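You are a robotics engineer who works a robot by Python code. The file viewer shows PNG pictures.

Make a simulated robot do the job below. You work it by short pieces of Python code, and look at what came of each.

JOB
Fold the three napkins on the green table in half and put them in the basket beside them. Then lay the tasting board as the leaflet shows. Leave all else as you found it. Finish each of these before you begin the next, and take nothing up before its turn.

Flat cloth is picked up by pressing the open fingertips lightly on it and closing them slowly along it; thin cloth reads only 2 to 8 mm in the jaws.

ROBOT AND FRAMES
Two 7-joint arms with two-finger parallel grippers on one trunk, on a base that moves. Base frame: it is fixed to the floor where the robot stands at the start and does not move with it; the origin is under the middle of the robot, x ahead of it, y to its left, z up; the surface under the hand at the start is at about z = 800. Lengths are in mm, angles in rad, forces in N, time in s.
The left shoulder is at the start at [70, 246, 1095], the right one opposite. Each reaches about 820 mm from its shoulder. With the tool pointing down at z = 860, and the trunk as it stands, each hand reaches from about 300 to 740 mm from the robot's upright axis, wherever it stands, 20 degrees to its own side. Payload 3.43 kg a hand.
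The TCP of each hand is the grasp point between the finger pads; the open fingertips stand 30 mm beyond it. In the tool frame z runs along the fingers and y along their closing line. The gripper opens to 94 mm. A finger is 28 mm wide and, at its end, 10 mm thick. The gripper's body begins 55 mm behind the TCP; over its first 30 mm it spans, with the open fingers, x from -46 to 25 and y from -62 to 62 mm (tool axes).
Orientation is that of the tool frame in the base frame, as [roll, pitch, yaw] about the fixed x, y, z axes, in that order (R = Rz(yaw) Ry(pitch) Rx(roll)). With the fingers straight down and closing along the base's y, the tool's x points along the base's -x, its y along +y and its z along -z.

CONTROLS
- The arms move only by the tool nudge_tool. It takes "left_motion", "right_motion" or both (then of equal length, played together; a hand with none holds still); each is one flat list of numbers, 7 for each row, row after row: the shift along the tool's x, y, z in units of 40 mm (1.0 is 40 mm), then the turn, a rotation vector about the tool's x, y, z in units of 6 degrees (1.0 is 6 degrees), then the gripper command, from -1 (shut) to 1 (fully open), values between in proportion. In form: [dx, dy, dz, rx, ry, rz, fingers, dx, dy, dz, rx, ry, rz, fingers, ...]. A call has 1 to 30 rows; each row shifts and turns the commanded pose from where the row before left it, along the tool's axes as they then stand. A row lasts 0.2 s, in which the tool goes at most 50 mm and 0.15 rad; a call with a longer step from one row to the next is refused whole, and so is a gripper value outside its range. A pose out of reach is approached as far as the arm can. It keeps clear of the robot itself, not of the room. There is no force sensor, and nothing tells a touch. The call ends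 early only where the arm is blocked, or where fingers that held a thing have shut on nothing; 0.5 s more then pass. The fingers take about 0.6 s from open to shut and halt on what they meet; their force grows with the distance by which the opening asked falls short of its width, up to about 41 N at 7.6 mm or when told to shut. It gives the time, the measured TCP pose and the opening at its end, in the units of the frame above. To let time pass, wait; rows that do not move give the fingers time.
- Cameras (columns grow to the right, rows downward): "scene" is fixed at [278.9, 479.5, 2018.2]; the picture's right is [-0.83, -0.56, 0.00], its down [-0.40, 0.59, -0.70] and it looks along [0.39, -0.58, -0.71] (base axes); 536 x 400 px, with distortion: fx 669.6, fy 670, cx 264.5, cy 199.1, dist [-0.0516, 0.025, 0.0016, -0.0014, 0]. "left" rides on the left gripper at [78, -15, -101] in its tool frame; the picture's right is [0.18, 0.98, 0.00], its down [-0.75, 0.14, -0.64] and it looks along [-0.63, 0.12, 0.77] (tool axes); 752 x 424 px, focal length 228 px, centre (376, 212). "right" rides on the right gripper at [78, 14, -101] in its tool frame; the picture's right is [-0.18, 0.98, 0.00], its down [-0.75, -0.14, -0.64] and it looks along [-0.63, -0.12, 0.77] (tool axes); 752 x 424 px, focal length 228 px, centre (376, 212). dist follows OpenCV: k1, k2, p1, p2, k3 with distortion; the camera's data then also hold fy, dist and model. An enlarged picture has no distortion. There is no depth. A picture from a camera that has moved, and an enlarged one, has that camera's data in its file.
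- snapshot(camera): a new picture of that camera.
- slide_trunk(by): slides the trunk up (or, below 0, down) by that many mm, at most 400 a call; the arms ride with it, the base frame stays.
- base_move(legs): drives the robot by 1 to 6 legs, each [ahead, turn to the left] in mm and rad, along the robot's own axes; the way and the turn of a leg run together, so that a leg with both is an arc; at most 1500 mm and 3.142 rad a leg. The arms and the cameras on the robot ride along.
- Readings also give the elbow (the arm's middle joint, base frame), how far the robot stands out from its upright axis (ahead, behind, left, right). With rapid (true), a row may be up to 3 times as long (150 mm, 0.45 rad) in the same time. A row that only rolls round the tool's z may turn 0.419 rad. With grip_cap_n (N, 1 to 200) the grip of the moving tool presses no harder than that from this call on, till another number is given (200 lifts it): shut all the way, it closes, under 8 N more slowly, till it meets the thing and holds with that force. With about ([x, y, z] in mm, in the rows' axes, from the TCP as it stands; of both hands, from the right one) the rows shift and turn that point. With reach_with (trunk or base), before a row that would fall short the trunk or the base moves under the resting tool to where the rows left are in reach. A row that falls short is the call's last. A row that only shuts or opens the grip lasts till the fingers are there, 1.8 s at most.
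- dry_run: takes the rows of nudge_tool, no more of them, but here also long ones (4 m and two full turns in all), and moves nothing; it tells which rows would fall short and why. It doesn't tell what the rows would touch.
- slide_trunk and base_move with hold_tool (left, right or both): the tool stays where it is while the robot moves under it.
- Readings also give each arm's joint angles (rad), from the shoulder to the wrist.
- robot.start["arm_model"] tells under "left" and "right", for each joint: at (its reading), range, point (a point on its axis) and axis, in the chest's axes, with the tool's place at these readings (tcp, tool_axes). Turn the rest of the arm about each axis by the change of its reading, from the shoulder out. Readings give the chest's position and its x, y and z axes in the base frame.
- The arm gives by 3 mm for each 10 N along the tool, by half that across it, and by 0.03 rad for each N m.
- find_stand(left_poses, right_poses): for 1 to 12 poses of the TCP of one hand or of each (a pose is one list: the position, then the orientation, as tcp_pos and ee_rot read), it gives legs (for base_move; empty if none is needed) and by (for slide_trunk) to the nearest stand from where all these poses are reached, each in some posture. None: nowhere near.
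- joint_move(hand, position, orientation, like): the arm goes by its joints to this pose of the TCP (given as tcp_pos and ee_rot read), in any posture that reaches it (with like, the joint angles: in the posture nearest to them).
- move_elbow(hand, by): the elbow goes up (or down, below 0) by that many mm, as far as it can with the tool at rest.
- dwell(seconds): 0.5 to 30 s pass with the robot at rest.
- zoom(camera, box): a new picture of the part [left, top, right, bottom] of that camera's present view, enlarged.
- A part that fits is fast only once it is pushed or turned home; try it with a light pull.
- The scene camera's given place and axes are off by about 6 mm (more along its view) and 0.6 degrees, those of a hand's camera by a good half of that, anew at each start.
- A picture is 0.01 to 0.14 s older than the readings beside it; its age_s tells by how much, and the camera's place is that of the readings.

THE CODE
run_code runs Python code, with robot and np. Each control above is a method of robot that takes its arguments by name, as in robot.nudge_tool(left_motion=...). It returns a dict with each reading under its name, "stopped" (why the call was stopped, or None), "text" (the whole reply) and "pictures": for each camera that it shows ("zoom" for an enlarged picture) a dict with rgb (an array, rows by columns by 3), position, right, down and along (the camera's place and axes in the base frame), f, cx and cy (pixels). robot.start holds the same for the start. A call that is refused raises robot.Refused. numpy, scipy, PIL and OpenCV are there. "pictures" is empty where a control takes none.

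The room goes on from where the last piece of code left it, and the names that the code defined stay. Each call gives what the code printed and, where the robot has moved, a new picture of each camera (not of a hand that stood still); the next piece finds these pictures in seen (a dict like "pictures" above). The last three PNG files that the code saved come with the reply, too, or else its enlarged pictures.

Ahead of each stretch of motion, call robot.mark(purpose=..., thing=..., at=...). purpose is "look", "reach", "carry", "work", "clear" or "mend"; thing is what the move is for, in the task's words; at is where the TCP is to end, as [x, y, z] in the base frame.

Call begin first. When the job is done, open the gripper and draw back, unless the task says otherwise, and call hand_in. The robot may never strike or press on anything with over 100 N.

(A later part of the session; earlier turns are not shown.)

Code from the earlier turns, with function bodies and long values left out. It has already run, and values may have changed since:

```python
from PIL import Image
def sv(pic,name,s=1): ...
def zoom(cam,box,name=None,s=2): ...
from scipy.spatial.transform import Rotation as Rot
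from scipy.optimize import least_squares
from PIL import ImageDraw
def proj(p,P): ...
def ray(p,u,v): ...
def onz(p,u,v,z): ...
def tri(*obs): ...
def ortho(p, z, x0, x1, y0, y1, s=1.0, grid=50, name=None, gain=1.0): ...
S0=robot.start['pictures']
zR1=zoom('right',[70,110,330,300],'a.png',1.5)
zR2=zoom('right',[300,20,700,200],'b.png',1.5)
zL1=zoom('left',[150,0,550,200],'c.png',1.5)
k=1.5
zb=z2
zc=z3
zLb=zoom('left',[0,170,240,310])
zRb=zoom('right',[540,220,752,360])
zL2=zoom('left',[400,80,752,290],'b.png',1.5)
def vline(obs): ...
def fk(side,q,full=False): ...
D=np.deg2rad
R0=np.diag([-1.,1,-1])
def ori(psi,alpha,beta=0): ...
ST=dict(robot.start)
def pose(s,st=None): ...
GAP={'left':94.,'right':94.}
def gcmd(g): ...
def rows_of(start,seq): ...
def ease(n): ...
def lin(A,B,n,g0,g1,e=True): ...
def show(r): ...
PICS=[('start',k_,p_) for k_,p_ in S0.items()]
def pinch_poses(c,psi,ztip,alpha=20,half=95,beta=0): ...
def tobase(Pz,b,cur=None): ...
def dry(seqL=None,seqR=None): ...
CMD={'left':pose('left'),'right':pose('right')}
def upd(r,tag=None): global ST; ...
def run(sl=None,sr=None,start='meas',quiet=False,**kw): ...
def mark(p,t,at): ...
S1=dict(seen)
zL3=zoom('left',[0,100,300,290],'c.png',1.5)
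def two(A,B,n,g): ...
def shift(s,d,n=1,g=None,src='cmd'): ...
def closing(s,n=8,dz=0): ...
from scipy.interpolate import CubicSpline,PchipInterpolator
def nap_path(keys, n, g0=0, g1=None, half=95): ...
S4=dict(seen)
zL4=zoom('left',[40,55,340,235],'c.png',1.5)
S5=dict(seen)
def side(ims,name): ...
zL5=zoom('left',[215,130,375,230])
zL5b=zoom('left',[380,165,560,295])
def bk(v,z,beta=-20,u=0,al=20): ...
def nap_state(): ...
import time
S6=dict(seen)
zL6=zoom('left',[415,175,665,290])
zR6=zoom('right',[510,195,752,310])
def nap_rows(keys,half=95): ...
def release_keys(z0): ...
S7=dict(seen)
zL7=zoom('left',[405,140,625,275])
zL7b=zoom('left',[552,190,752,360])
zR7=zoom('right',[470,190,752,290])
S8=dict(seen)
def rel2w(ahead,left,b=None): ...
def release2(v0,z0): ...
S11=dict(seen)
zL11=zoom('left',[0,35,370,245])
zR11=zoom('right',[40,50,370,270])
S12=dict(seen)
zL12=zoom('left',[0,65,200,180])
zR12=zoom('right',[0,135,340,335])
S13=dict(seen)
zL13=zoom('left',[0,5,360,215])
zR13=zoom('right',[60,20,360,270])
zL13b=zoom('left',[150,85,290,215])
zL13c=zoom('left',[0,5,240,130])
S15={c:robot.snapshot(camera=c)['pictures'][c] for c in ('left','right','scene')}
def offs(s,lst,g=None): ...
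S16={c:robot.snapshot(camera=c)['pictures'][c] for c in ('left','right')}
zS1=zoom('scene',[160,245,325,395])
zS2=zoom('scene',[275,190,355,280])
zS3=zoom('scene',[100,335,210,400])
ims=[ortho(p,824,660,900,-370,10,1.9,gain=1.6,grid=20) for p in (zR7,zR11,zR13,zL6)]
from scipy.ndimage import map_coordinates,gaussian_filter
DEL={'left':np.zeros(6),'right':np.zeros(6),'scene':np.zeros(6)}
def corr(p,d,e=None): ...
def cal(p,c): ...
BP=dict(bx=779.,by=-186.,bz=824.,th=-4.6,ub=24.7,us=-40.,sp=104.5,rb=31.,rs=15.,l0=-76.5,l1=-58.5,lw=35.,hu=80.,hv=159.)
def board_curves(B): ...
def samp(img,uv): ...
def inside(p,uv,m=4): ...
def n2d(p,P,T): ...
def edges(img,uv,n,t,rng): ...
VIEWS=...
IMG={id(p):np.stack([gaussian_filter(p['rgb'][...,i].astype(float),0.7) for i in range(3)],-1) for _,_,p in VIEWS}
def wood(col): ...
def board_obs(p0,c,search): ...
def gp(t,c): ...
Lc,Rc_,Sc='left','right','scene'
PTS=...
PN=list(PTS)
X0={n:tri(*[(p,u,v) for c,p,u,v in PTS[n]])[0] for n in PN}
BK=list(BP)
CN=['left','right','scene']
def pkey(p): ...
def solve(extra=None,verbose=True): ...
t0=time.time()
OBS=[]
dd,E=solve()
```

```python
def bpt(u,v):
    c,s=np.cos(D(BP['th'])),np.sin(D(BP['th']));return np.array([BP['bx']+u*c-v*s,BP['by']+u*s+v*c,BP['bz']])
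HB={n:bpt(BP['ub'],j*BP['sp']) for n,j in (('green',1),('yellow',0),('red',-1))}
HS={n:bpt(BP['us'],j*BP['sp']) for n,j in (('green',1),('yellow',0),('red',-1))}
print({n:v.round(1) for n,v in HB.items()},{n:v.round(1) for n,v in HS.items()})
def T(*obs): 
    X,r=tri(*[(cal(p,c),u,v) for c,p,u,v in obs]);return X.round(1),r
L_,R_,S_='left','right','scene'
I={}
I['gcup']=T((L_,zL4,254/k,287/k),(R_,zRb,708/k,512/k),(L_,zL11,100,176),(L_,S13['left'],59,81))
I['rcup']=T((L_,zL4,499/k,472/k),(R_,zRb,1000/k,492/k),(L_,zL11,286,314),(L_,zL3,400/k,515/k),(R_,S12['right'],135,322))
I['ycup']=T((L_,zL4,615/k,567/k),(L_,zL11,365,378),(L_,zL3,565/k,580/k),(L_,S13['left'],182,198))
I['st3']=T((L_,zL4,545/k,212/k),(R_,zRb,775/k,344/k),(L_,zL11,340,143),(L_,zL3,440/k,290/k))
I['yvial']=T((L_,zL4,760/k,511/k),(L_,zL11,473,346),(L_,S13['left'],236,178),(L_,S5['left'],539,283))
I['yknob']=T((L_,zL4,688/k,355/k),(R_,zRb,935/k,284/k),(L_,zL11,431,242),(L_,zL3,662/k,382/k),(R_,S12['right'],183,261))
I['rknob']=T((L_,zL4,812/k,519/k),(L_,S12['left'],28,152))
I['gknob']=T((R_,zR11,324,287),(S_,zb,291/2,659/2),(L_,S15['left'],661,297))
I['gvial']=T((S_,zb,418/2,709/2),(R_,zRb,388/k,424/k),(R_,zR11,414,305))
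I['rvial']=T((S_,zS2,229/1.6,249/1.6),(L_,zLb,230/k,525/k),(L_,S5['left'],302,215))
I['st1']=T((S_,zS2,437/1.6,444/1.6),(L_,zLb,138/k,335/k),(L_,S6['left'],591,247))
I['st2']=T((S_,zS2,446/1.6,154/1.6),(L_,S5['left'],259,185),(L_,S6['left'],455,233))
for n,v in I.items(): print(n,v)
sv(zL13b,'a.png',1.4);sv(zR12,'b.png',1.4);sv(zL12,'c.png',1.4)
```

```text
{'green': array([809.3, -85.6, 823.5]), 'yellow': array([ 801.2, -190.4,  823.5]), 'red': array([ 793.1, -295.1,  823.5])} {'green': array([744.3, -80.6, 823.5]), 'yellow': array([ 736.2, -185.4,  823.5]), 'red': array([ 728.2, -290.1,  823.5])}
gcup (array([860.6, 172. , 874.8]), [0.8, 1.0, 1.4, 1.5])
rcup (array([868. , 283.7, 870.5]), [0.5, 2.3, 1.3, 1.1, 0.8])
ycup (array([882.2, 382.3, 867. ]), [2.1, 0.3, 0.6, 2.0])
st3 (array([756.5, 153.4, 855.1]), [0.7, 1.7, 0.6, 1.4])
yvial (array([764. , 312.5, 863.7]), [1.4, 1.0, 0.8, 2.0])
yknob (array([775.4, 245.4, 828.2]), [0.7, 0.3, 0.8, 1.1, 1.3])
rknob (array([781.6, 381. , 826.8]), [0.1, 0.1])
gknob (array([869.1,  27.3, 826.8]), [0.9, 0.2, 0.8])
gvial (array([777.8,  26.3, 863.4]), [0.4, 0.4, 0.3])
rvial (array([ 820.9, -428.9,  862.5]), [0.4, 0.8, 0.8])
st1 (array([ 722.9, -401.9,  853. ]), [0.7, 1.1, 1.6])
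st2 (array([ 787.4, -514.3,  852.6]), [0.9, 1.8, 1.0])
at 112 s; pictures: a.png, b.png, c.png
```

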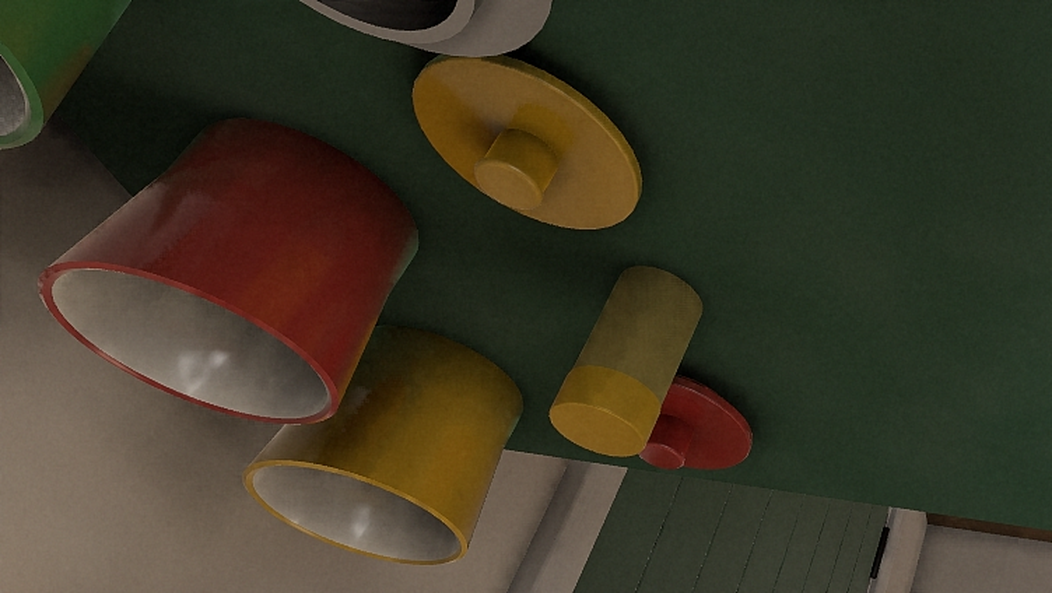

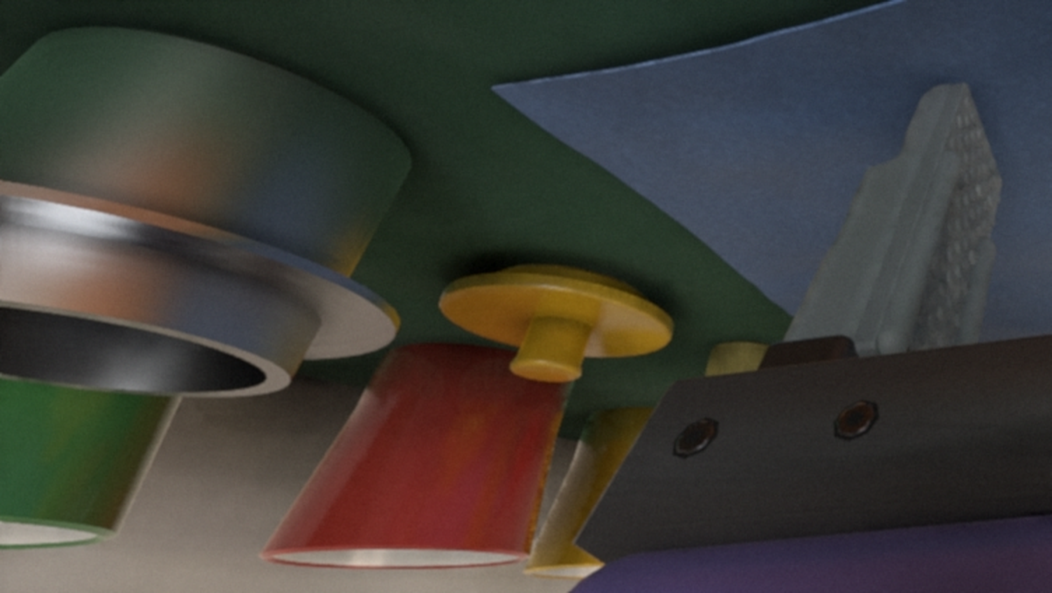

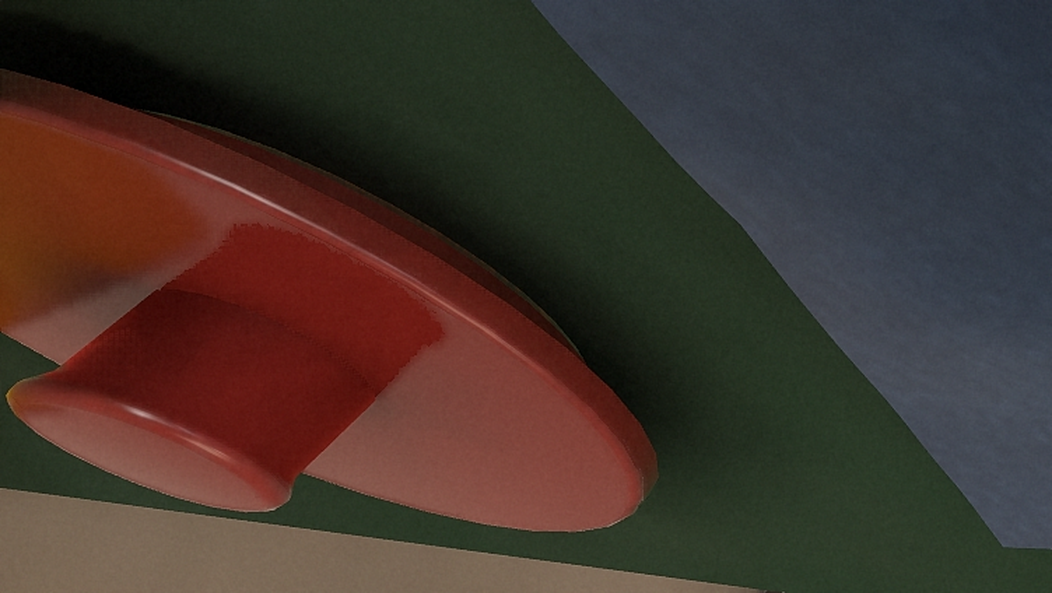

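```python
TZ=800.5
DIM=dict(vr=13.,vh=62.5,cb=28.,ct=34.,ci=32.,ch=70.,sb=25.,sf=36.5,sfz=41.,so=25.,si=22.,sh=53.,lr=30.,lz0=5.,lz1=8.,lp=20.,kr=8.5,kh=27.)
OBJ={n:[I[m][0][0],I[m][0][1]] for n,m in dict(gcup='gcup',rcup='rcup',ycup='ycup',st1='st1',st2='st2',st3='st3',gvial='gvial',yvial='yvial',rvial='rvial',glid='gknob',ylid='yknob',rlid='rknob').items()}
def kind(n): return 'st' if n.startswith('st') else n[1:]
def prof(kd,d):
    # circles (r,z), side segments (r0,z0,r1,z1)
    if kd=='vial': return [(d['vr'],d['vh']),(d['vr'],0.5)],[(d['vr'],0,d['vr'],d['vh'])]
    if kd=='cup': return [(d['ct'],d['ch']),(d['ci'],d['ch']),(d['cb'],0.5)],[(d['cb'],0,d['ct'],d['ch'])]
    if kd=='st': return [(d['so'],d['sh']),(d['si'],d['sh']),(d['sf'],d['sfz']),(d['sb'],0.5)],[(d['sb'],0,d['sb'],d['sfz']-1.5),(d['sf'],d['sfz']-1.5,d['sf'],d['sfz']),(d['so'],d['sfz'],d['so'],d['sh'])]
    if kd=='lid': return [(d['kr'],d['kh']),(d['lr'],d['lz1']),(d['lr'],d['lz0']),(d['lp'],0.3)],[(d['lp'],0,d['lp'],d['lz0']),(d['lr'],d['lz0'],d['lr'],d['lz1']),(d['kr']-1,d['lz1'],d['kr']-1,d['kh'])]
def model_pts(kd,d,org,cam,Rm=np.eye(3),nc=48):
    cs,sg=prof(kd,d);t=np.arange(nc)*2*np.pi/nc;P=[];Tn=[]
    for r,z in cs:
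        P.append(np.stack([r*np.cos(t),r*np.sin(t),z+0*t],-1));Tn.append(np.stack([-np.sin(t),np.cos(t),0*t],-1))
    c=Rm.T@(cam-org);rho=np.hypot(c[0],c[1]);a0=np.arctan2(c[1],c[0])
    for r0,z0,r1,z1 in sg:
        m=(r1-r0)/(z1-z0) if abs(z1-z0)>1e-6 else 0;ca=np.clip((r0+m*(c[2]-z0))/rho,-1,1);s=np.linspace(.1,.9,10)
        for sgn in (-1,1):
            an=a0+sgn*np.arccos(ca);r=r0+(r1-r0)*s
            P.append(np.stack([r*np.cos(an),r*np.sin(an),z0+(z1-z0)*s],-1));v=np.array([m*np.cos(an),m*np.sin(an),1]);Tn.append(np.tile(v/np.linalg.norm(v),(10,1)))
    return np.vstack(P)@Rm.T+org,np.vstack(Tn)@Rm.T
def occl(P,cam,objs):
    s=np.r_[np.arange(1.5,40,0.75),np.arange(40,260,2.)];dv=cam-P;dv/=np.linalg.norm(dv,axis=1,keepdims=True);Q=P[:,None]+s[None,:,None]*dv[:,None];hid=np.zeros(len(P),bool)
    for kd,org,Rm in objs:
        q=(Q-org)@Rm;rr=np.hypot(q[...,0],q[...,1]);z=q[...,2]
        if rr.min()>40: continue
        for r0,z0,r1,z1 in prof(kd,DIM)[1]:
            hid|=((z>z0-.2)&(z<z1-.2)&(rr<r0+(r1-r0)*(z-z0)/(z1-z0)-.6)).any(1)
    return hid
def grip_hid(P,p,c,gap):
    # hidden by the hand that carries the camera
    Rm=np.array([p['right'],p['down'],p['along']]).T
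    cm={'left':([78,-15,-101],[[.1833,.983,0],[-.754,.1406,-.6416],[-.6307,.1176,.767]]),'right':([78,14,-101],[[-.1833,.983,0],[-.754,-.1406,-.6416],[-.6307,-.1176,.767]])}[c]
    Rct=np.array(cm[1]).T;Rt=Rm@Rct.T;ct=np.array(cm[0])+Rct@DEL[c][:3];Pt=(P-p['position'])@Rt+ct
    s=np.linspace(0,1,260);Q=ct+(Pt-ct)[:,None]*s[None,:,None]*np.minimum(1,170/np.linalg.norm(Pt-ct,axis=1))[:,None,None];x,y,z=Q[...,0],np.abs(Q[...,1]),Q[...,2]
    g0,g1=(gap,gap) if np.isscalar(gap) else gap
    h=((x<26.5)&(x>-47)&(y<50)&(z<-53))|((np.abs(x)<17)&(y>g0/2-1.5)&(y<g1/2+np.where(z<12,17.5,12))&(z<32)&(z>-60))|((np.abs(x)<21)&(y>g0/2-1)&(y<g1/2+20)&(z<-38)&(z>-60))
    return h.any(1)
OV=[(L_,zL3,64),(L_,zL4,2),(L_,zL11,44),(L_,zL13,2),(L_,zL13b,2),(L_,zL13c,2),(L_,zL12,58),(R_,zR12,58),(R_,zRb,94),(R_,zR11,44),(R_,zR13,2),(L_,zLb,94),(L_,zL5,2),(L_,zL6,2),(L_,zL7,28),(L_,zL7b,28),(S_,zS2,0),(S_,zS3,0),(R_,zR6,2),(L_,S8['left'],58),(L_,S16['left'],14)]
def img_of(p):
    if id(p) not in IMG: IMG[id(p)]=np.stack([gaussian_filter(p['rgb'][...,i].astype(float),0.7) for i in range(3)],-1);KEEP.append(p)
    return IMG[id(p)]
KEEP=[]
def all_objs(): return [(kind(n),np.array([*OBJ[n][:2],OBJ[n][2] if len(OBJ[n])>2 else TZ]),np.eye(3)) for n in OBJ]
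def vis(n,p,c,gap,org=None,Rm=np.eye(3)):
    objs=all_objs();i=list(OBJ).index(n)
    if org is not None: objs[i]=(kind(n),org,Rm)
    P,Tn=model_pts(kind(n),DIM,objs[i][1],p['position'],Rm);uv=proj(p,P);ok=inside(p,uv,6)&((P-p['position'])@p['along']>20)
    if ok.sum()<8: return P,Tn,ok&False
    ok&=~occl(P,p['position'],objs)
    if c!='scene': ok&=~grip_hid(P,p,c,gap)
    return P,Tn,ok
def overlay(c,p0,gap,names=None,s=1.5,gain=1.4,extra=[]):
    p=cal(p0,c);im=Image.fromarray(np.clip(p0['rgb']*gain,0,255).astype(np.uint8));im=im.resize((int(im.width*s),int(im.height*s)),Image.LANCZOS);d=ImageDraw.Draw(im)
    for n in (OBJ if names is None else names):
        P,Tn,ok=vis(n,p,c,gap)
        for u,v in (proj(p,P[ok])+.5)*s: d.ellipse([u-1,v-1,u+1,v+1],fill=(0,255,255))
    for P,col in extra:
        for u,v in (proj(p,P)+.5)*s: d.ellipse([u-1,v-1,u+1,v+1],fill=col)
    return im
def fit_all(rng_mm):
    ob=[]
    for c,p0,gap in OV:
        p=cal(p0,c)
        for n in OBJ:
            P,Tn,ok=vis(n,p,c,gap)
            if ok.sum()<8: continue
            uv,nn,t=n2d(p,P,Tn);sc=p['f']/((P[ok]-p['position'])@p['along']).mean()
            e,m,o2=edges(img_of(p0),uv,nn,t,max(2,rng_mm*sc));ok&=o2&(m>4)
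            if ok.sum()>5: ob.append((n,p,np.where(ok)[0],e[ok],nn[ok],sc))
    DK=list(DIM);ON=list(OBJ);x0=np.r_[[DIM[q] for q in DK],np.concatenate([OBJ[n][:2] for n in ON])]
    def f(x):
        d=dict(zip(DK,x));res=[(x-x0)/3*0.3]
        for n,p,idx,e,nn,sc in ob:
            i=len(DK)+2*ON.index(n);P,_=model_pts(kind(n),d,np.array([x[i],x[i+1],TZ]),p['position'])
            r=((proj(p,P[idx])-e)*nn).sum(1)/sc/(0.25*rng_mm);res.append(np.sign(r)*np.sqrt(np.log1p(r*r))*min(1,(40/len(r))**.5))
        return np.concatenate(res)
    x=least_squares(f,x0,max_nfev=15).x;DIM.update(zip(DK,x))
    for i,n in enumerate(ON): OBJ[n]=list(x[len(DK)+2*i:len(DK)+2*i+2])
for rg in (3.5,2.5,1.5,1.0): fit_all(rg)
print({a:round(float(b),1) for a,b in DIM.items()});print({a:np.round(b,1).tolist() for a,b in OBJ.items()})
overlay(L_,zL11,44).save('a.png');overlay(R_,zR12,58).save('b.png');overlay(S_,zS2,0,s=1.8).save('c.png')
```

```text
{'vr': 14.0, 'vh': 63.3, 'cb': 28.9, 'ct': 33.8, 'ci': 31.9, 'ch': 70.0, 'sb': 25.9, 'sf': 37.0, 'sfz': 41.0, 'so': 22.8, 'si': 22.8, 'sh': 53.0, 'lr': 29.9, 'lz0': 7.5, 'lz1': 7.5, 'lp': 20.0, 'kr': 8.9, 'kh': 26.8}
{'gcup': [869.0, 179.9], 'rcup': [869.9, 287.5], 'ycup': [878.1, 379.3], 'st1': [723.7, -400.7], 'st2': [787.9, -513.5], 'st3': [759.7, 157.9], 'gvial': [778.6, 26.5], 'yvial': [767.4, 316.0], 'rvial': [821.7, -429.1], 'glid': [869.0, 27.7], 'ylid': [777.9, 247.7], 'rlid': [782.9, 381.4]}
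at 112 s; pictures: a.png, b.png, c.png
```

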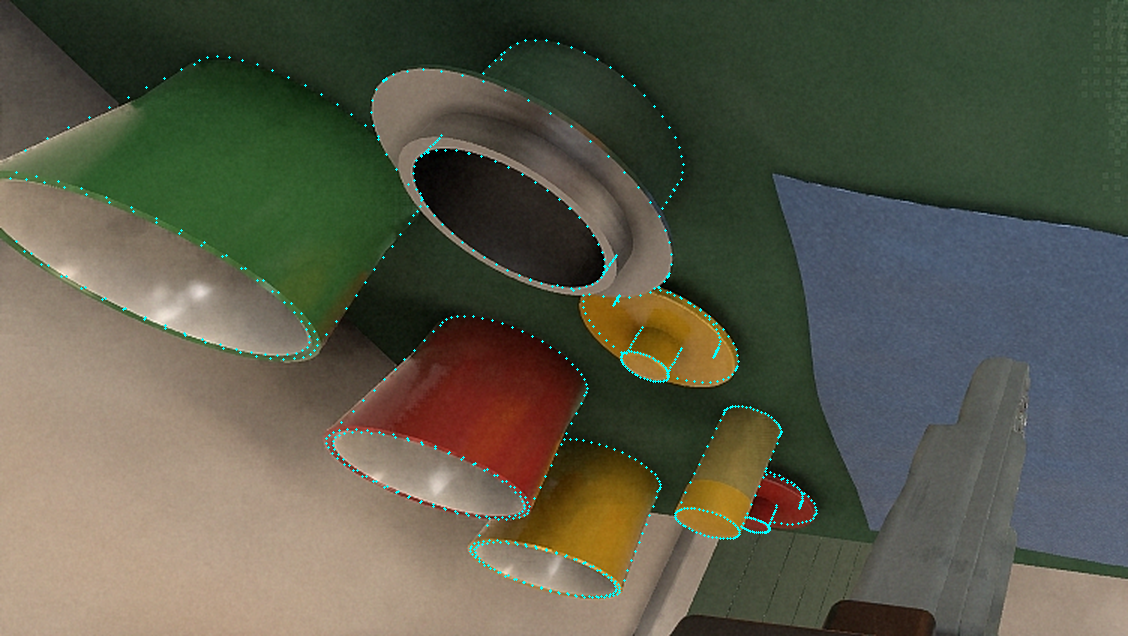

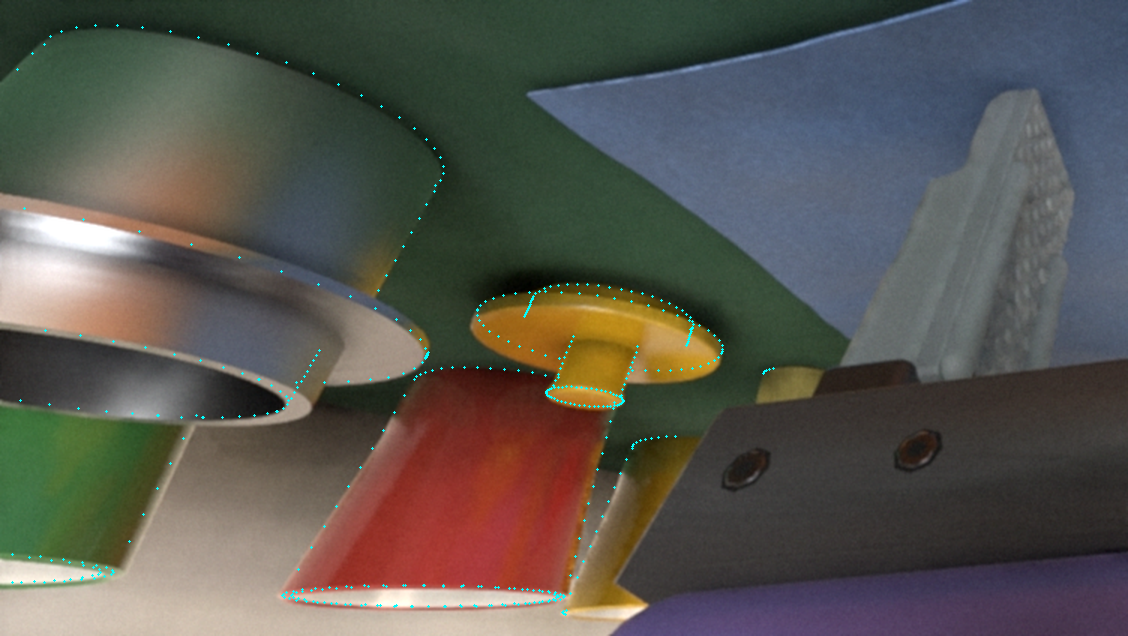

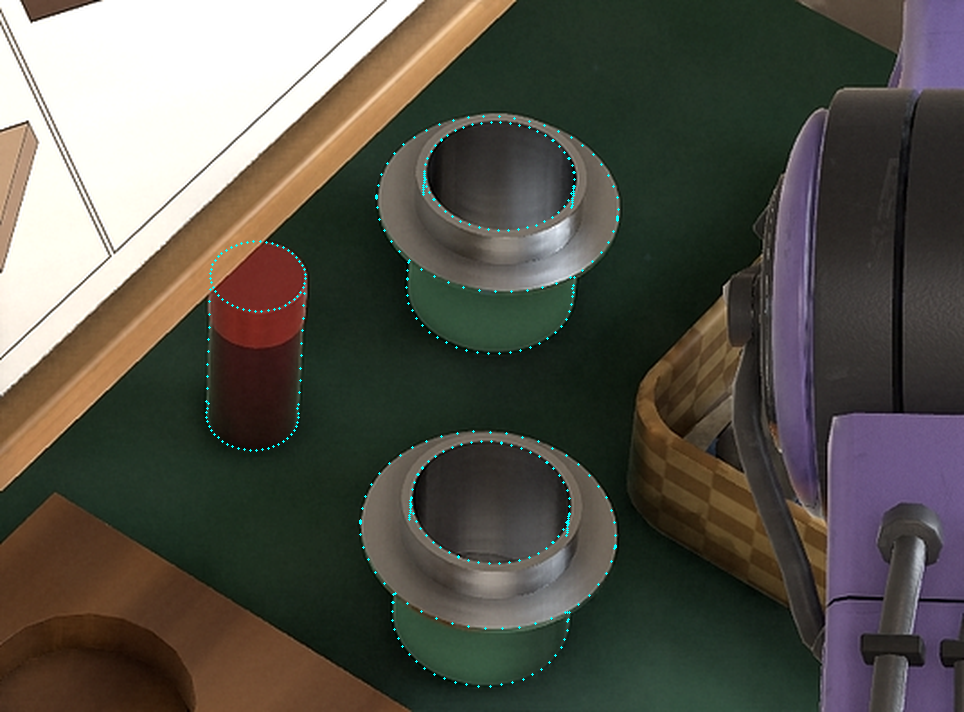

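```python
DIM.update(so=25.9,lz0=7.0,lz1=10.0,lp=20.5)
def vline2(obs): return vline([(cal(p,c),u,v) for c,p,u,v in obs])
print('room corner',vline2([(L_,S7['left'],243,163),(L_,S7['left'],35,424),(L_,S5['left'],140,95),(L_,S5['left'],0,228),(L_,S6['left'],358,140),(L_,S6['left'],275,238),(S_,S0['scene'],352,5),(S_,S0['scene'],346,70)]))
def path(keys,n,g0,g1=None,off=(0,0,0),gspan=(0,1),e=True):
    # keys: (x,y,z,psi,alpha[,beta]) of the tool point off
    K=np.array([list(q)+[0]*(6-len(q)) for q in keys],float);w=np.array([1,1,1,3,3,3.])
    s=np.r_[0,np.cumsum(np.linalg.norm(np.diff(K,axis=0)*w,axis=1))];s/=s[-1]
    f=PchipInterpolator(s,K,axis=0);out=[];g1=g0 if g1 is None else g1
    for t in (ease(n) if e else np.arange(1,n+1)/n):
        v=f(min(t,1));R=ori(*v[3:]);u=np.clip((t-gspan[0])/(gspan[1]-gspan[0]),0,1)
        out.append((v[:3]-R@np.array(off,float),R,g0+(g1-g0)*u))
    return out
def key_of(Pz,off=(0,0,0)):
    P,R=Pz[:2];e=Rot.from_matrix(R@R0.T).as_euler('ZXY',degrees=True)
    return (*(P+R@np.array(off,float)),e[0],-e[2],e[1])
kl=key_of(CMD['left']);kr=key_of(CMD['right']);print(np.round(kl,1),np.round(kr,1))
sr=offs('right',[(-1,-2,0),(-2.5,-5,0),(-3.5,-7,0),(-3.5,-7,6)]);sl=offs('left',[(0,0,0),(0,0,2),(0,0,6),(0,0,14)])
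lx,ly=rel2w(440,175)
sl+=path([key_of(sl[-1]),(640,-480,915,-8,22),(lx,ly,935,-45,30)],10,14,50)
sr+=path([key_of(sr[-1]),(455,-525,905,-5,22),(470,-520,935,-3,30)],10,14,50)
d=robot.dry_run(left_motion=rows_of(CMD['left'],sl),right_motion=rows_of(CMD['right'],sr));print(d['text'],lx,ly)
if d['text'].startswith('every'):
    mark('clear','blue napkin',sl[-1][0])
    r=run(sl,sr,start='cmd')
    zoom('right',[200,0,520,200],'a.png',1.4);zoom('scene',[330,190,490,320],'c.png',1.6)
```

```text
room corner [ 862.20879975 -737.4763561 ]
[ 666.  -492.5  844.2   -4.7   20.     0. ] [ 464.5 -521.1  841.9   -4.7   20.     0. ]
every row is in reach 530.7640904582456 -332.3659394526145
left at [ 530.4 -332.3  933.8] err [-0.4  0.1 -1.2] rot err deg [ 0.13  0.16 -0.02] gap 50.8 elbow [377.0, -71.0, 1372.0]
right at [ 470.3 -520.3  935.3] err [ 0.3 -0.3  0.3] rot err deg [ 0.02 -0.02  0.11] gap 51.0 elbow [39.0, -522.0, 1173.0]
at 116 s; pictures: scene, right, left, a.png, c.png
```

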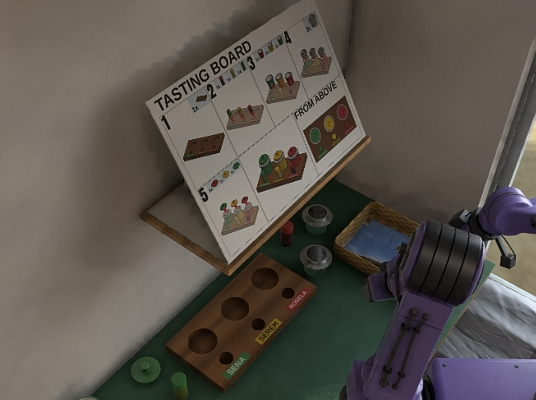

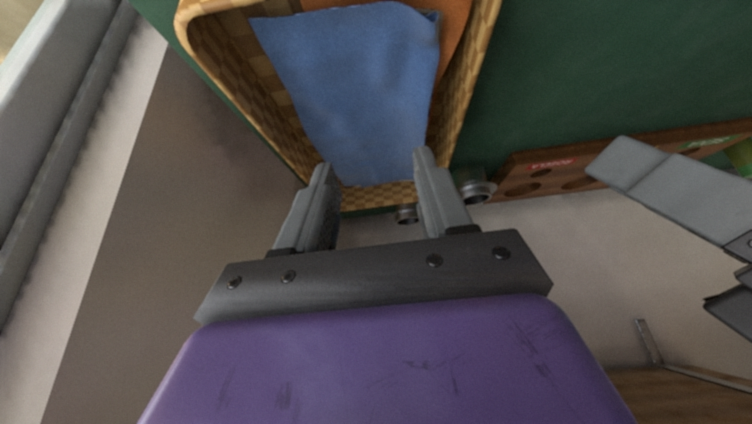

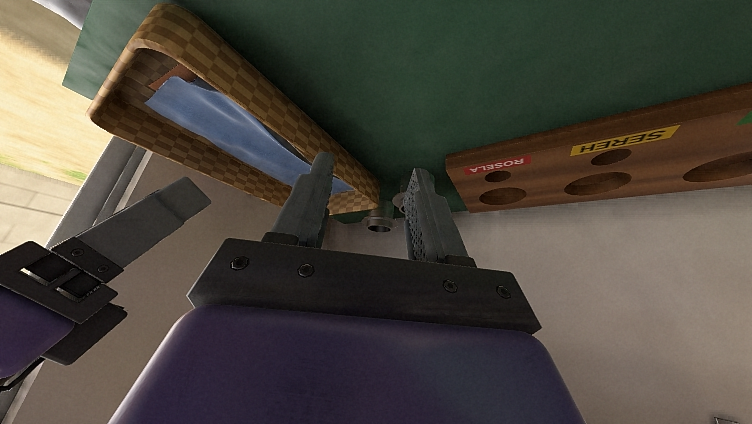

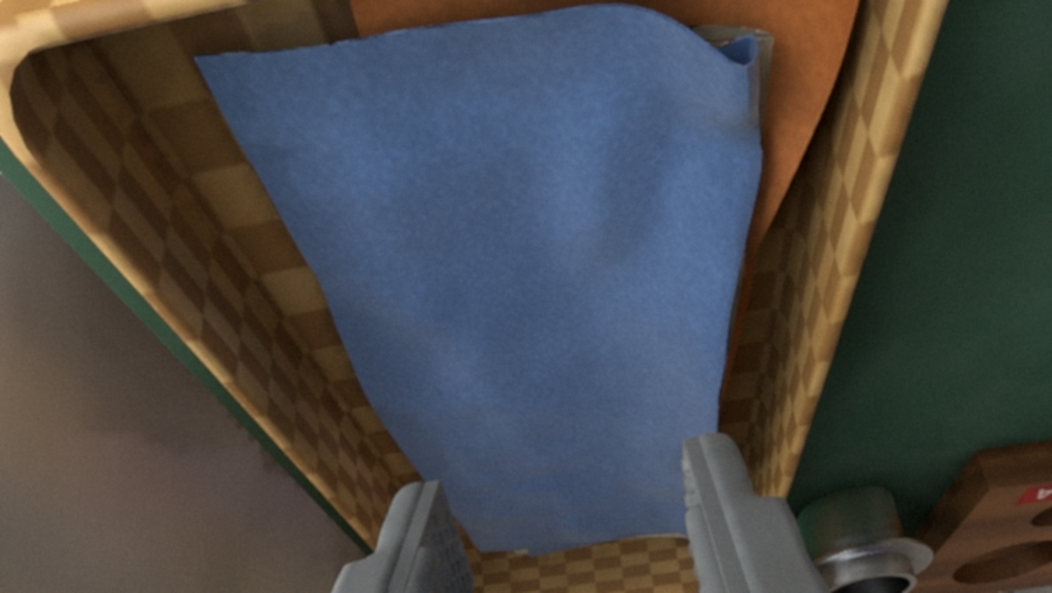

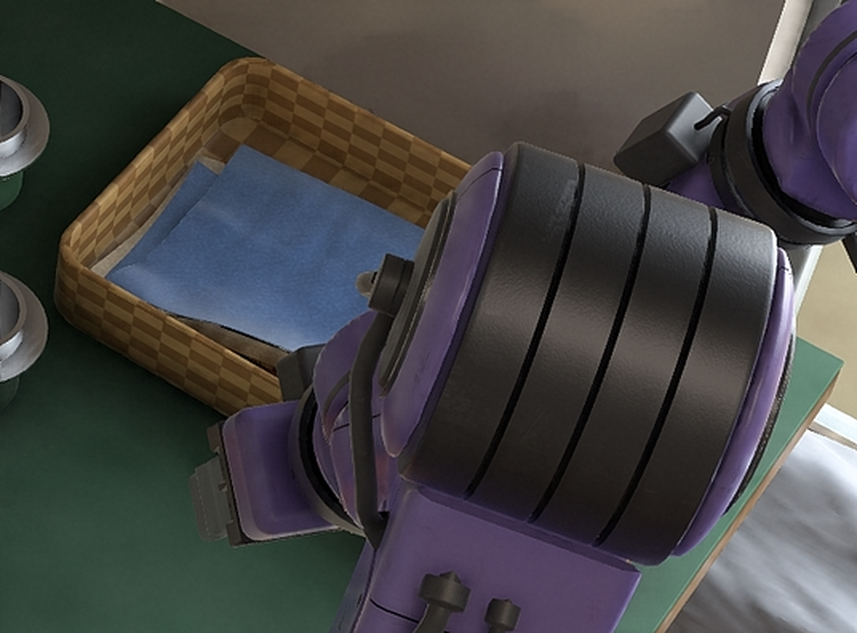

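```python
S17=dict(seen)
pr=cal(S17['right'],R_)
print('blue near top corner',onz(pr,249,17,809))
nw=np.array([np.cos(D(-4.4)),np.sin(D(-4.4)),0]);aw=np.array([862.,-737,0])
def onwall(p,u,v):
    o,d=ray(p,u,v);return o+d*((aw-o)@nw)/(d@nw)
print('under',[onwall(pr,*q).round() for q in [(610,372),(655,366),(750,358),(640,322)]])
ps=cal(zb,S_);P=onwall(ps,272/2,90/2);print('top back',P.round(),'bottom back',onwall(ps,274/2,106/2).round(),'front',onz(ps,608/2,305/2,P[2]).round(),onz(cal(S0['scene'],S_),371,137,P[2]).round())
zoom('right',[560,300,752,424],'a.png',1.4)
ortho(pr,812,400,740,-660,-420,2.5,gain=1.3,grid=20,name='b.png');
```

```text
blue near top corner [ 430.47475444 -585.87020252  809.        ]
under [array([ 903., -205., 1150.]), array([ 909., -130., 1145.]), array([ 920.,   19., 1142.]), array([ 909., -123., 1076.])]
top back [ 913.  -72. 1160.] bottom back [ 913.  -72. 1149.] front [ 705.  -57. 1160.] [ 671. -493. 1160.]
at 116 s; pictures: a.png, b.png
```

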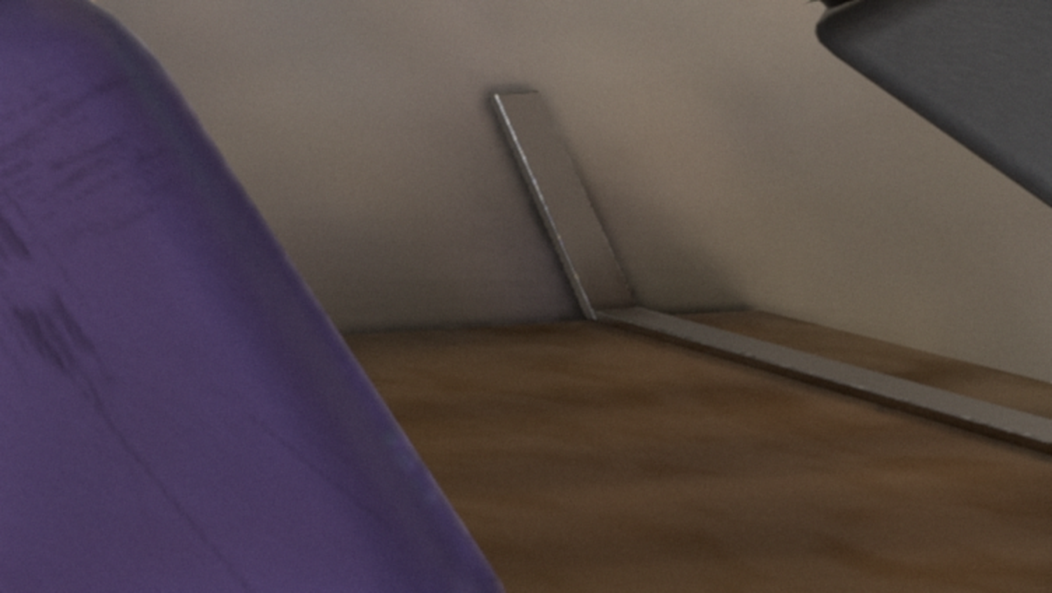

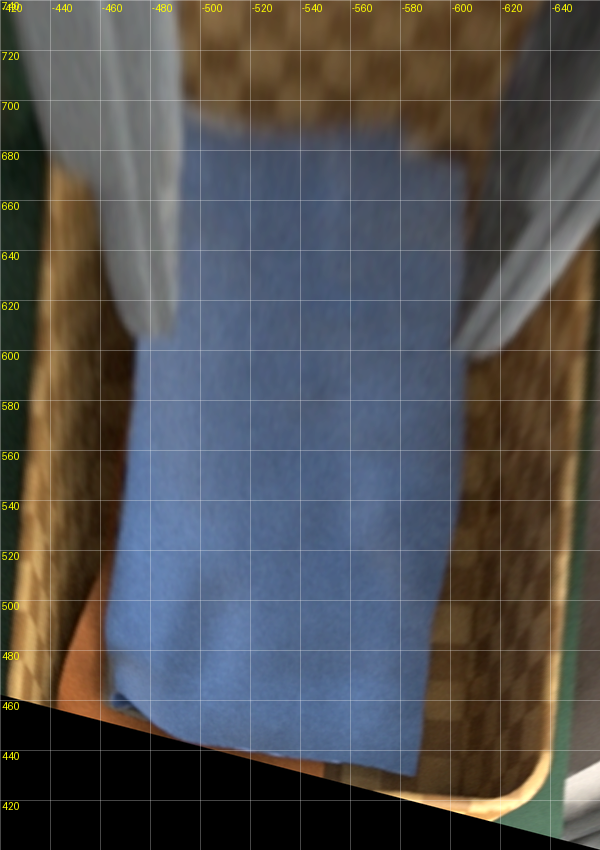

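```python
mark('reach','red vial',[814,-429,864])
r=robot.base_move(legs=[[0,0.86]],hold_tool='right');upd(r);show(r)
```

```text
left [603.4, 55.9, 937.6] [3.138, 0.52, -3.065] gap 50.8 elbow [325.0, 122.0, 1370.0] q [2.943, -0.131, 0.216, 2.395, -1.134, -0.162, 1.66]
right [469.8, -519.7, 934.8] [3.14, 0.529, 3.096] gap 51.0 elbow [60.0, -567.0, 1024.0] q [2.162, 2.046, 1.121, 2.457, -1.396, -1.597, 0.834]
t 123.8 base [144.1, -58.9, -0.135] chest [140.5, -81.2, 1097.3] [-0.0031, -0.0216, 0.9998] out [470.0, 270.0, 310.0, 610.0] stopped None
at 124 s; pictures: scene, left
```

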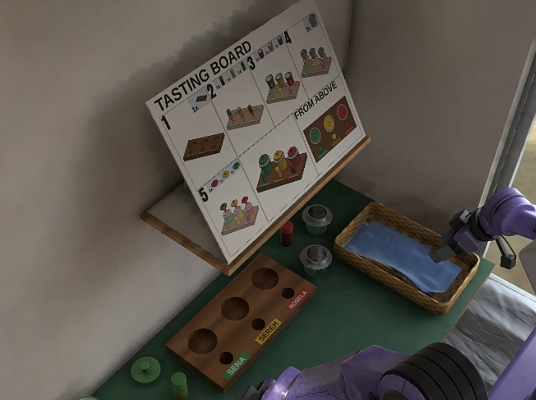

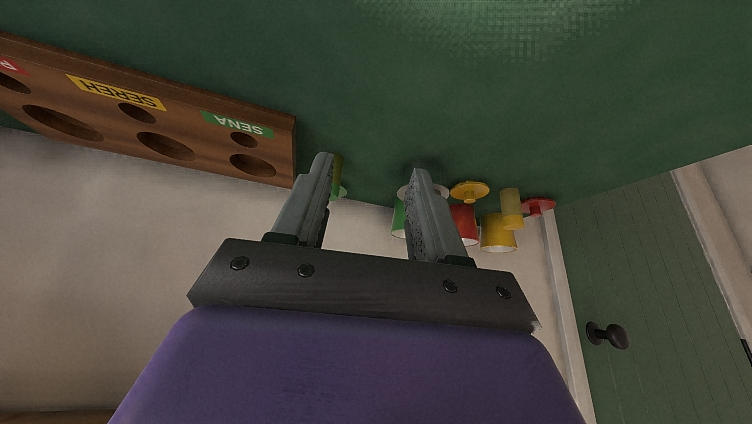

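```python
S18=dict(seen)
zoom('scene',[330,190,490,320],'c.png',1.6)
GV=(0,0,15.)
def reach(s,tgt,psi,al,off,gap,n,back=60,via=[],g0=None):
    R=ori(psi,al);tgt=np.array(tgt,float);pre=tgt-R[:,2]*back
    return path([key_of(pose(s),off)]+via+[(*pre,psi,al),(*tgt,psi,al)],n,GAP[s] if g0 is None else g0,gap,off,gspan=(0,.6))
sr=reach('right',[*OBJ['rvial'],TZ+50],-5,30,GV,44,14,via=[(700,-450,925,-5,30)])
sl=reach('left',[*OBJ['yvial'],TZ+50],0,30,GV,44,14,via=[(690,250,925,2,30)])
d=robot.dry_run(left_motion=rows_of(pose('left'),sl),right_motion=rows_of(pose('right'),sr));print(d['text'])
if d['text'].startswith('every'):
    mark('reach','red vial and yellow vial',sr[-1][0])
    r=run(sl,sr);show(r)
```

```text
every row is in reach
left at [760.8 317.9 860. ] err [ 0.9  1.9 -3.5] rot err deg [-0.03 -0.02  0.3 ] gap 44.7 elbow [411.0, 379.0, 1224.0]
right at [ 815.2 -427.   863.3] err [ 1.   1.4 -0.2] rot err deg [0.09 0.08 0.26] gap 45.2 elbow [413.0, -481.0, 1128.0]
left [760.8, 317.9, 860.0] [-3.141, 0.524, -3.136] gap 44.7 elbow [411.0, 379.0, 1224.0] q [2.492, 0.876, -0.017, 1.691, -1.173, -0.394, 0.637]
right [815.2, -427.0, 863.3] [3.14, 0.522, 3.058] gap 45.2 elbow [413.0, -481.0, 1128.0] q [1.759, 0.576, 1.035, 1.162, -1.309, -0.934, 0.845]
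t 128.2 base [144.1, -58.9, -0.135] chest [140.8, -81.0, 1097.2] [-0.0028, -0.0214, 0.9998] out [740.0, 270.0, 520.0, 480.0] stopped None
at 128 s; pictures: scene, right, left, c.png
```

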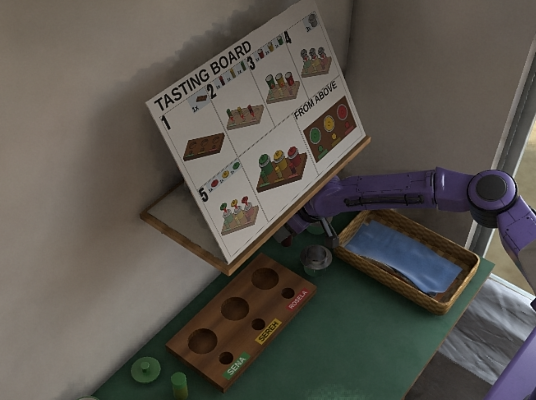

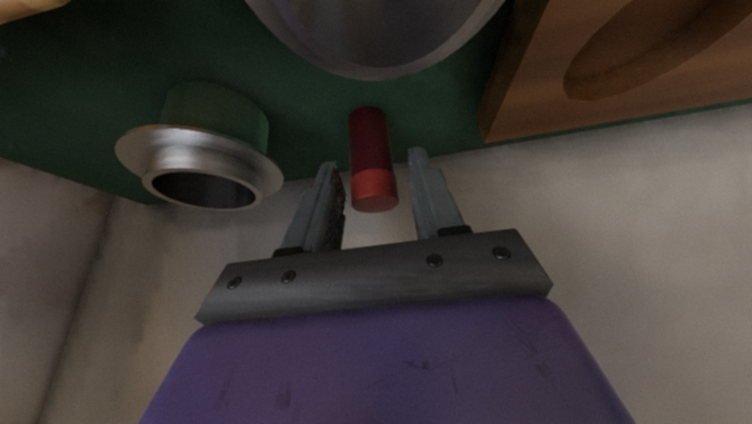

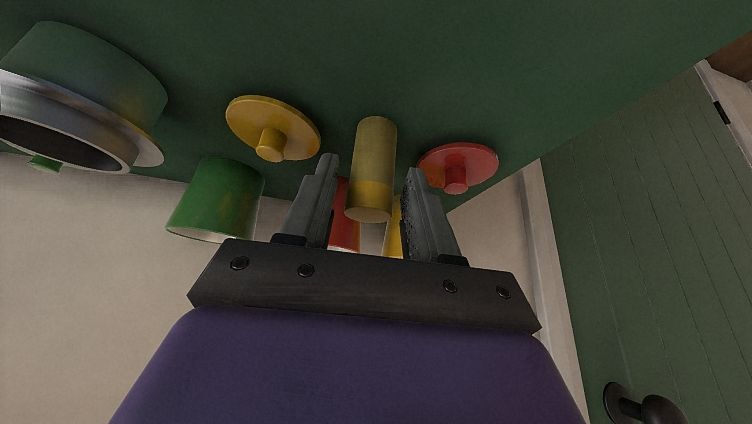

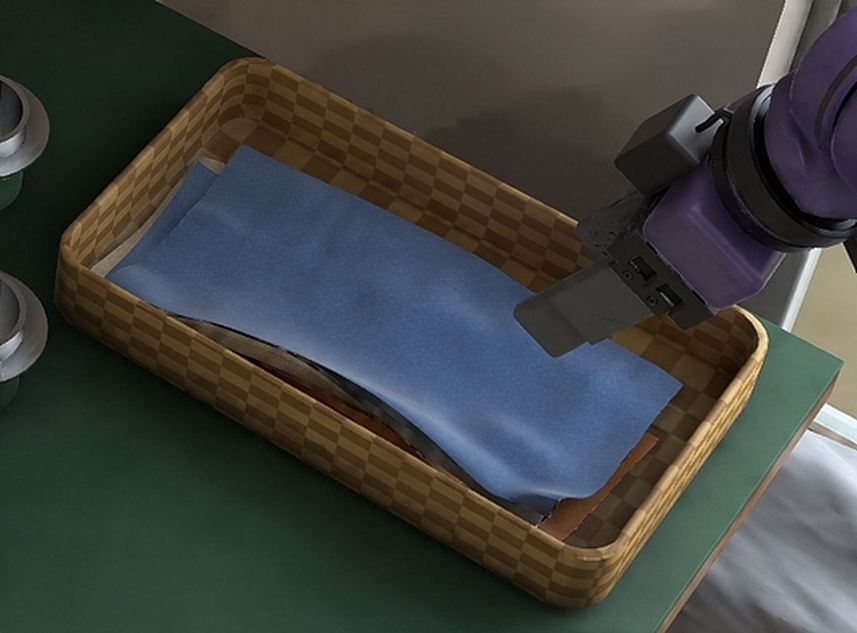

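```python
def box_of(c,P,m=12,asp=None):
    p=cal(robot.snapshot(camera=c)['pictures'][c],c);uv=proj(p,P);h,w=p['rgb'].shape[:2]
    lo=uv.min(0)-m;hi=uv.max(0)+m;ce=(lo+hi)/2;hw=max((hi-lo)[0]/2,(hi-lo)[1]/2*w/h,w/12);hh=hw*h/w
    hw=min(hw,w/2);hh=min(hh,h/2);ce=np.clip(ce,[hw,hh],[w-hw,h-hh])
    return [int(ce[0]-hw),int(ce[1]-hh),int(ce[0]+hw),int(ce[1]+hh)]
def fit_obj(n,views,org,Rm=np.eye(3),dof='xy',rngs=(3,2,1.2,1),prior=(3,3,1,.03,.03),mask=None):
    org=np.array(org,float);x=np.zeros(5);act=[i for i,q in enumerate('xyzab') if q in dof]
    def po(x): return org+x[:3],Rot.from_rotvec([x[3],x[4],0]).as_matrix()@Rm
    for rg in rngs:
        ob=[]
        for c,p0,gap in views:
            p=cal(p0,c);P,Tn,ok=vis(n,p,c,gap,*po(x))
            if mask is not None: ok&=mask(P,p)
            if ok.sum()<6: continue
            uv,nn,t=n2d(p,P,Tn);sc=p['f']/((P[ok]-p['position'])@p['along']).mean()
            e,m,o2=edges(img_of(p0),uv,nn,t,max(2,rg*sc));ok&=o2&(m>2.0)
            if ok.sum()>5: ob.append((p,np.where(ok)[0],e[ok],nn[ok],sc))
        def f(y,raw=False):
            xx=np.zeros(5);xx[act]=y;o,Rr=po(xx);res=[] if raw else [y/np.array(prior)[act]]
            for p,idx,e,nn,sc in ob:
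                P,_=model_pts(kind(n),DIM,o,p['position'],Rr);r=((proj(p,P[idx])-e)*nn).sum(1)/sc
                if raw: res.append(r);continue
                r=r/(0.2*rg);res.append(np.sign(r)*np.sqrt(np.log1p(r*r))*min(1,(40/len(r))**.5))
            return np.concatenate(res)
        x[act]=least_squares(f,x[act],max_nfev=20,x_scale=np.array([1,1,1,.02,.02])[act]).x
    r=f(x[act],True)
    return (*po(x),len(r),float(np.median(np.abs(r))))
def obj_box(n,c,org=None,m=12):
    org=np.array([*OBJ[n][:2],OBJ[n][2] if len(OBJ[n])>2 else TZ]) if org is None else org
    return box_of(c,model_pts(kind(n),DIM,org,np.array([0,0,900.]))[0],m)
def check(s,n,name=None,dof='xy'):
    org=np.array([*OBJ[n][:2],TZ]);z=zoom(s,obj_box(n,s));g=ST[s+'_finger_gap']
    o,Rm,nn,md=fit_obj(n,[(s,z,g)],org,dof=dof);P,R=pose(s)
    print(n,'at',o.round(1),'moved',(o-org).round(1),'n',nn,'med',round(md,2))
    OBJ[n]=list(o[:2])
    if name: overlay(s,z,g,[n],s=1.2).save(name)
    return o
for s,n,f_ in (('right','rvial','a.png'),('left','yvial','b.png')):
    o=check(s,n,f_);P,R=pose(s);print(' grasp point in tool',(R.T@(o+[0,0,50]-P)).round(1))
```

```text
rvial at [ 820.4 -429.2  800.5] moved [-1.3 -0.1  0. ] n 92 med 0.22
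 grasp point in tool [ 1.7 -1.8 13.8]
yvial at [768.1 317.1 800.5] moved [0.7 1.1 0. ] n 95 med 0.1
 grasp point in tool [-1.5 -0.9 11.9]
at 128 s; pictures: a.png, b.png
```

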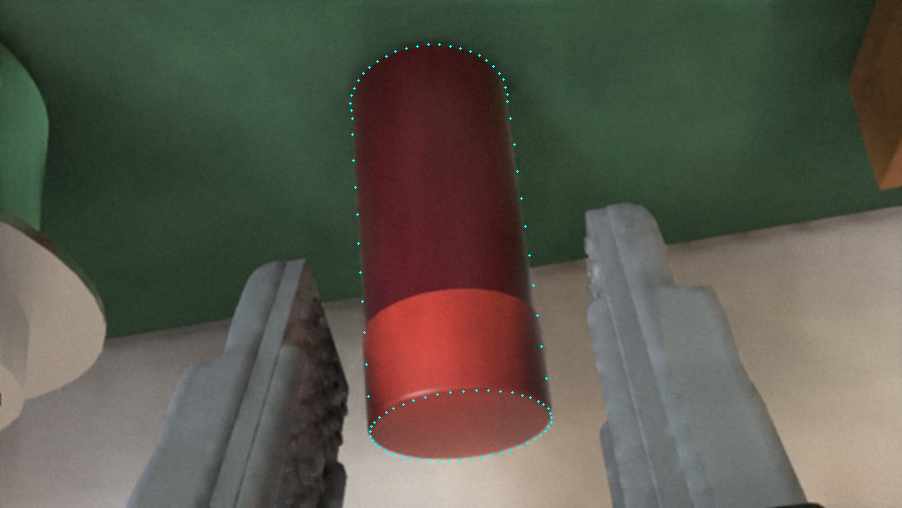

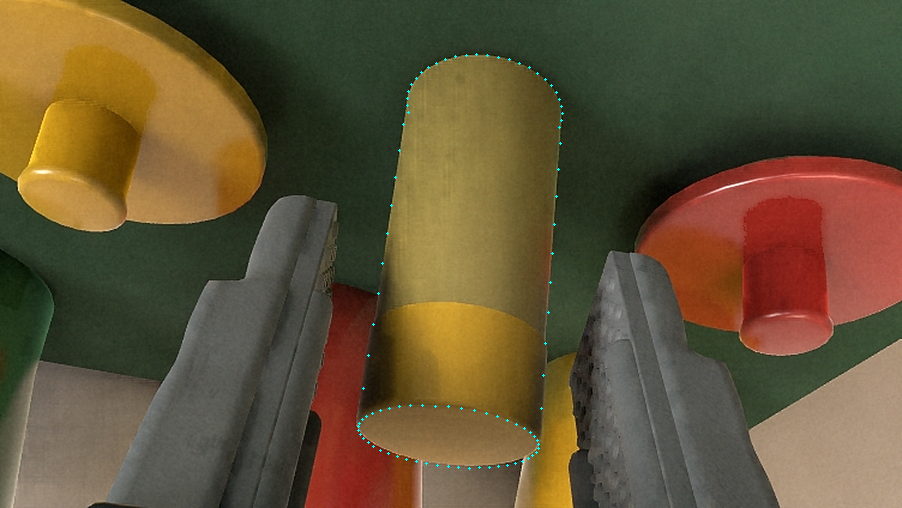

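```python
def trim_close(s,n,h,off,g_mid):
    P,R=pose(s);tgt=np.array([*OBJ[n][:2],TZ+h])-R@np.array(off,float)
    return [(tgt,R,g_mid),(tgt,R,0)]
sl=trim_close('left','yvial',50,GV,38);sr=trim_close('right','rvial',50,GV,38)
mark('reach','red vial and yellow vial',sr[-1][0])
r=run(sl,sr,grip_cap_n=15)
HOLD={}
def grab_info(s,n,name=None):
    org=np.array([*OBJ[n][:2],TZ]);z=zoom(s,obj_box(n,s));g=ST[s+'_finger_gap']
    o,Rm,nn,md=fit_obj(n,[(s,z,g)],org,dof='xyab',prior=(2,2,1,.01,.01));P,R=pose(s)
    HOLD[s]=(n,R.T@(o-P),R.T@Rm)
    print(n,'at',o.round(1),'tilt',np.rad2deg(Rot.from_matrix(Rm).as_rotvec()).round(1),'in tool',HOLD[s][1].round(1),nn,round(md,2))
    if name: overlay(s,z,g,[],s=1.2,extra=[(model_pts(kind(n),DIM,o,cal(z,s)['position'],Rm)[0],(0,255,255))]).save(name)
grab_info('right','rvial','a.png');grab_info('left','yvial','b.png')
```

```text
left at [760.3 316.7 863.9] err [-0.3 -0.3  0.4] rot err deg [ 0.01 -0.17 -0.11] gap 28.1 elbow [410.0, 379.0, 1227.0]
right at [ 813.4 -428.7  863.4] err [ 0.4 -0.1 -0.1] rot err deg [-0.02 -0.29 -0.4 ] gap 28.1 elbow [412.0, -483.0, 1130.0]
rvial at [ 821.  -429.5  800.5] tilt [ 0.5 -0.2  0. ] in tool [25.  -0.2 58.2] 65 0.06
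yvial at [768.1 317.1 800.5] tilt [ 0.7 -0.   0. ] in tool [25.2  0.4 58.7] 69 0.07
at 130 s; pictures: scene, right, left, a.png, b.png
```

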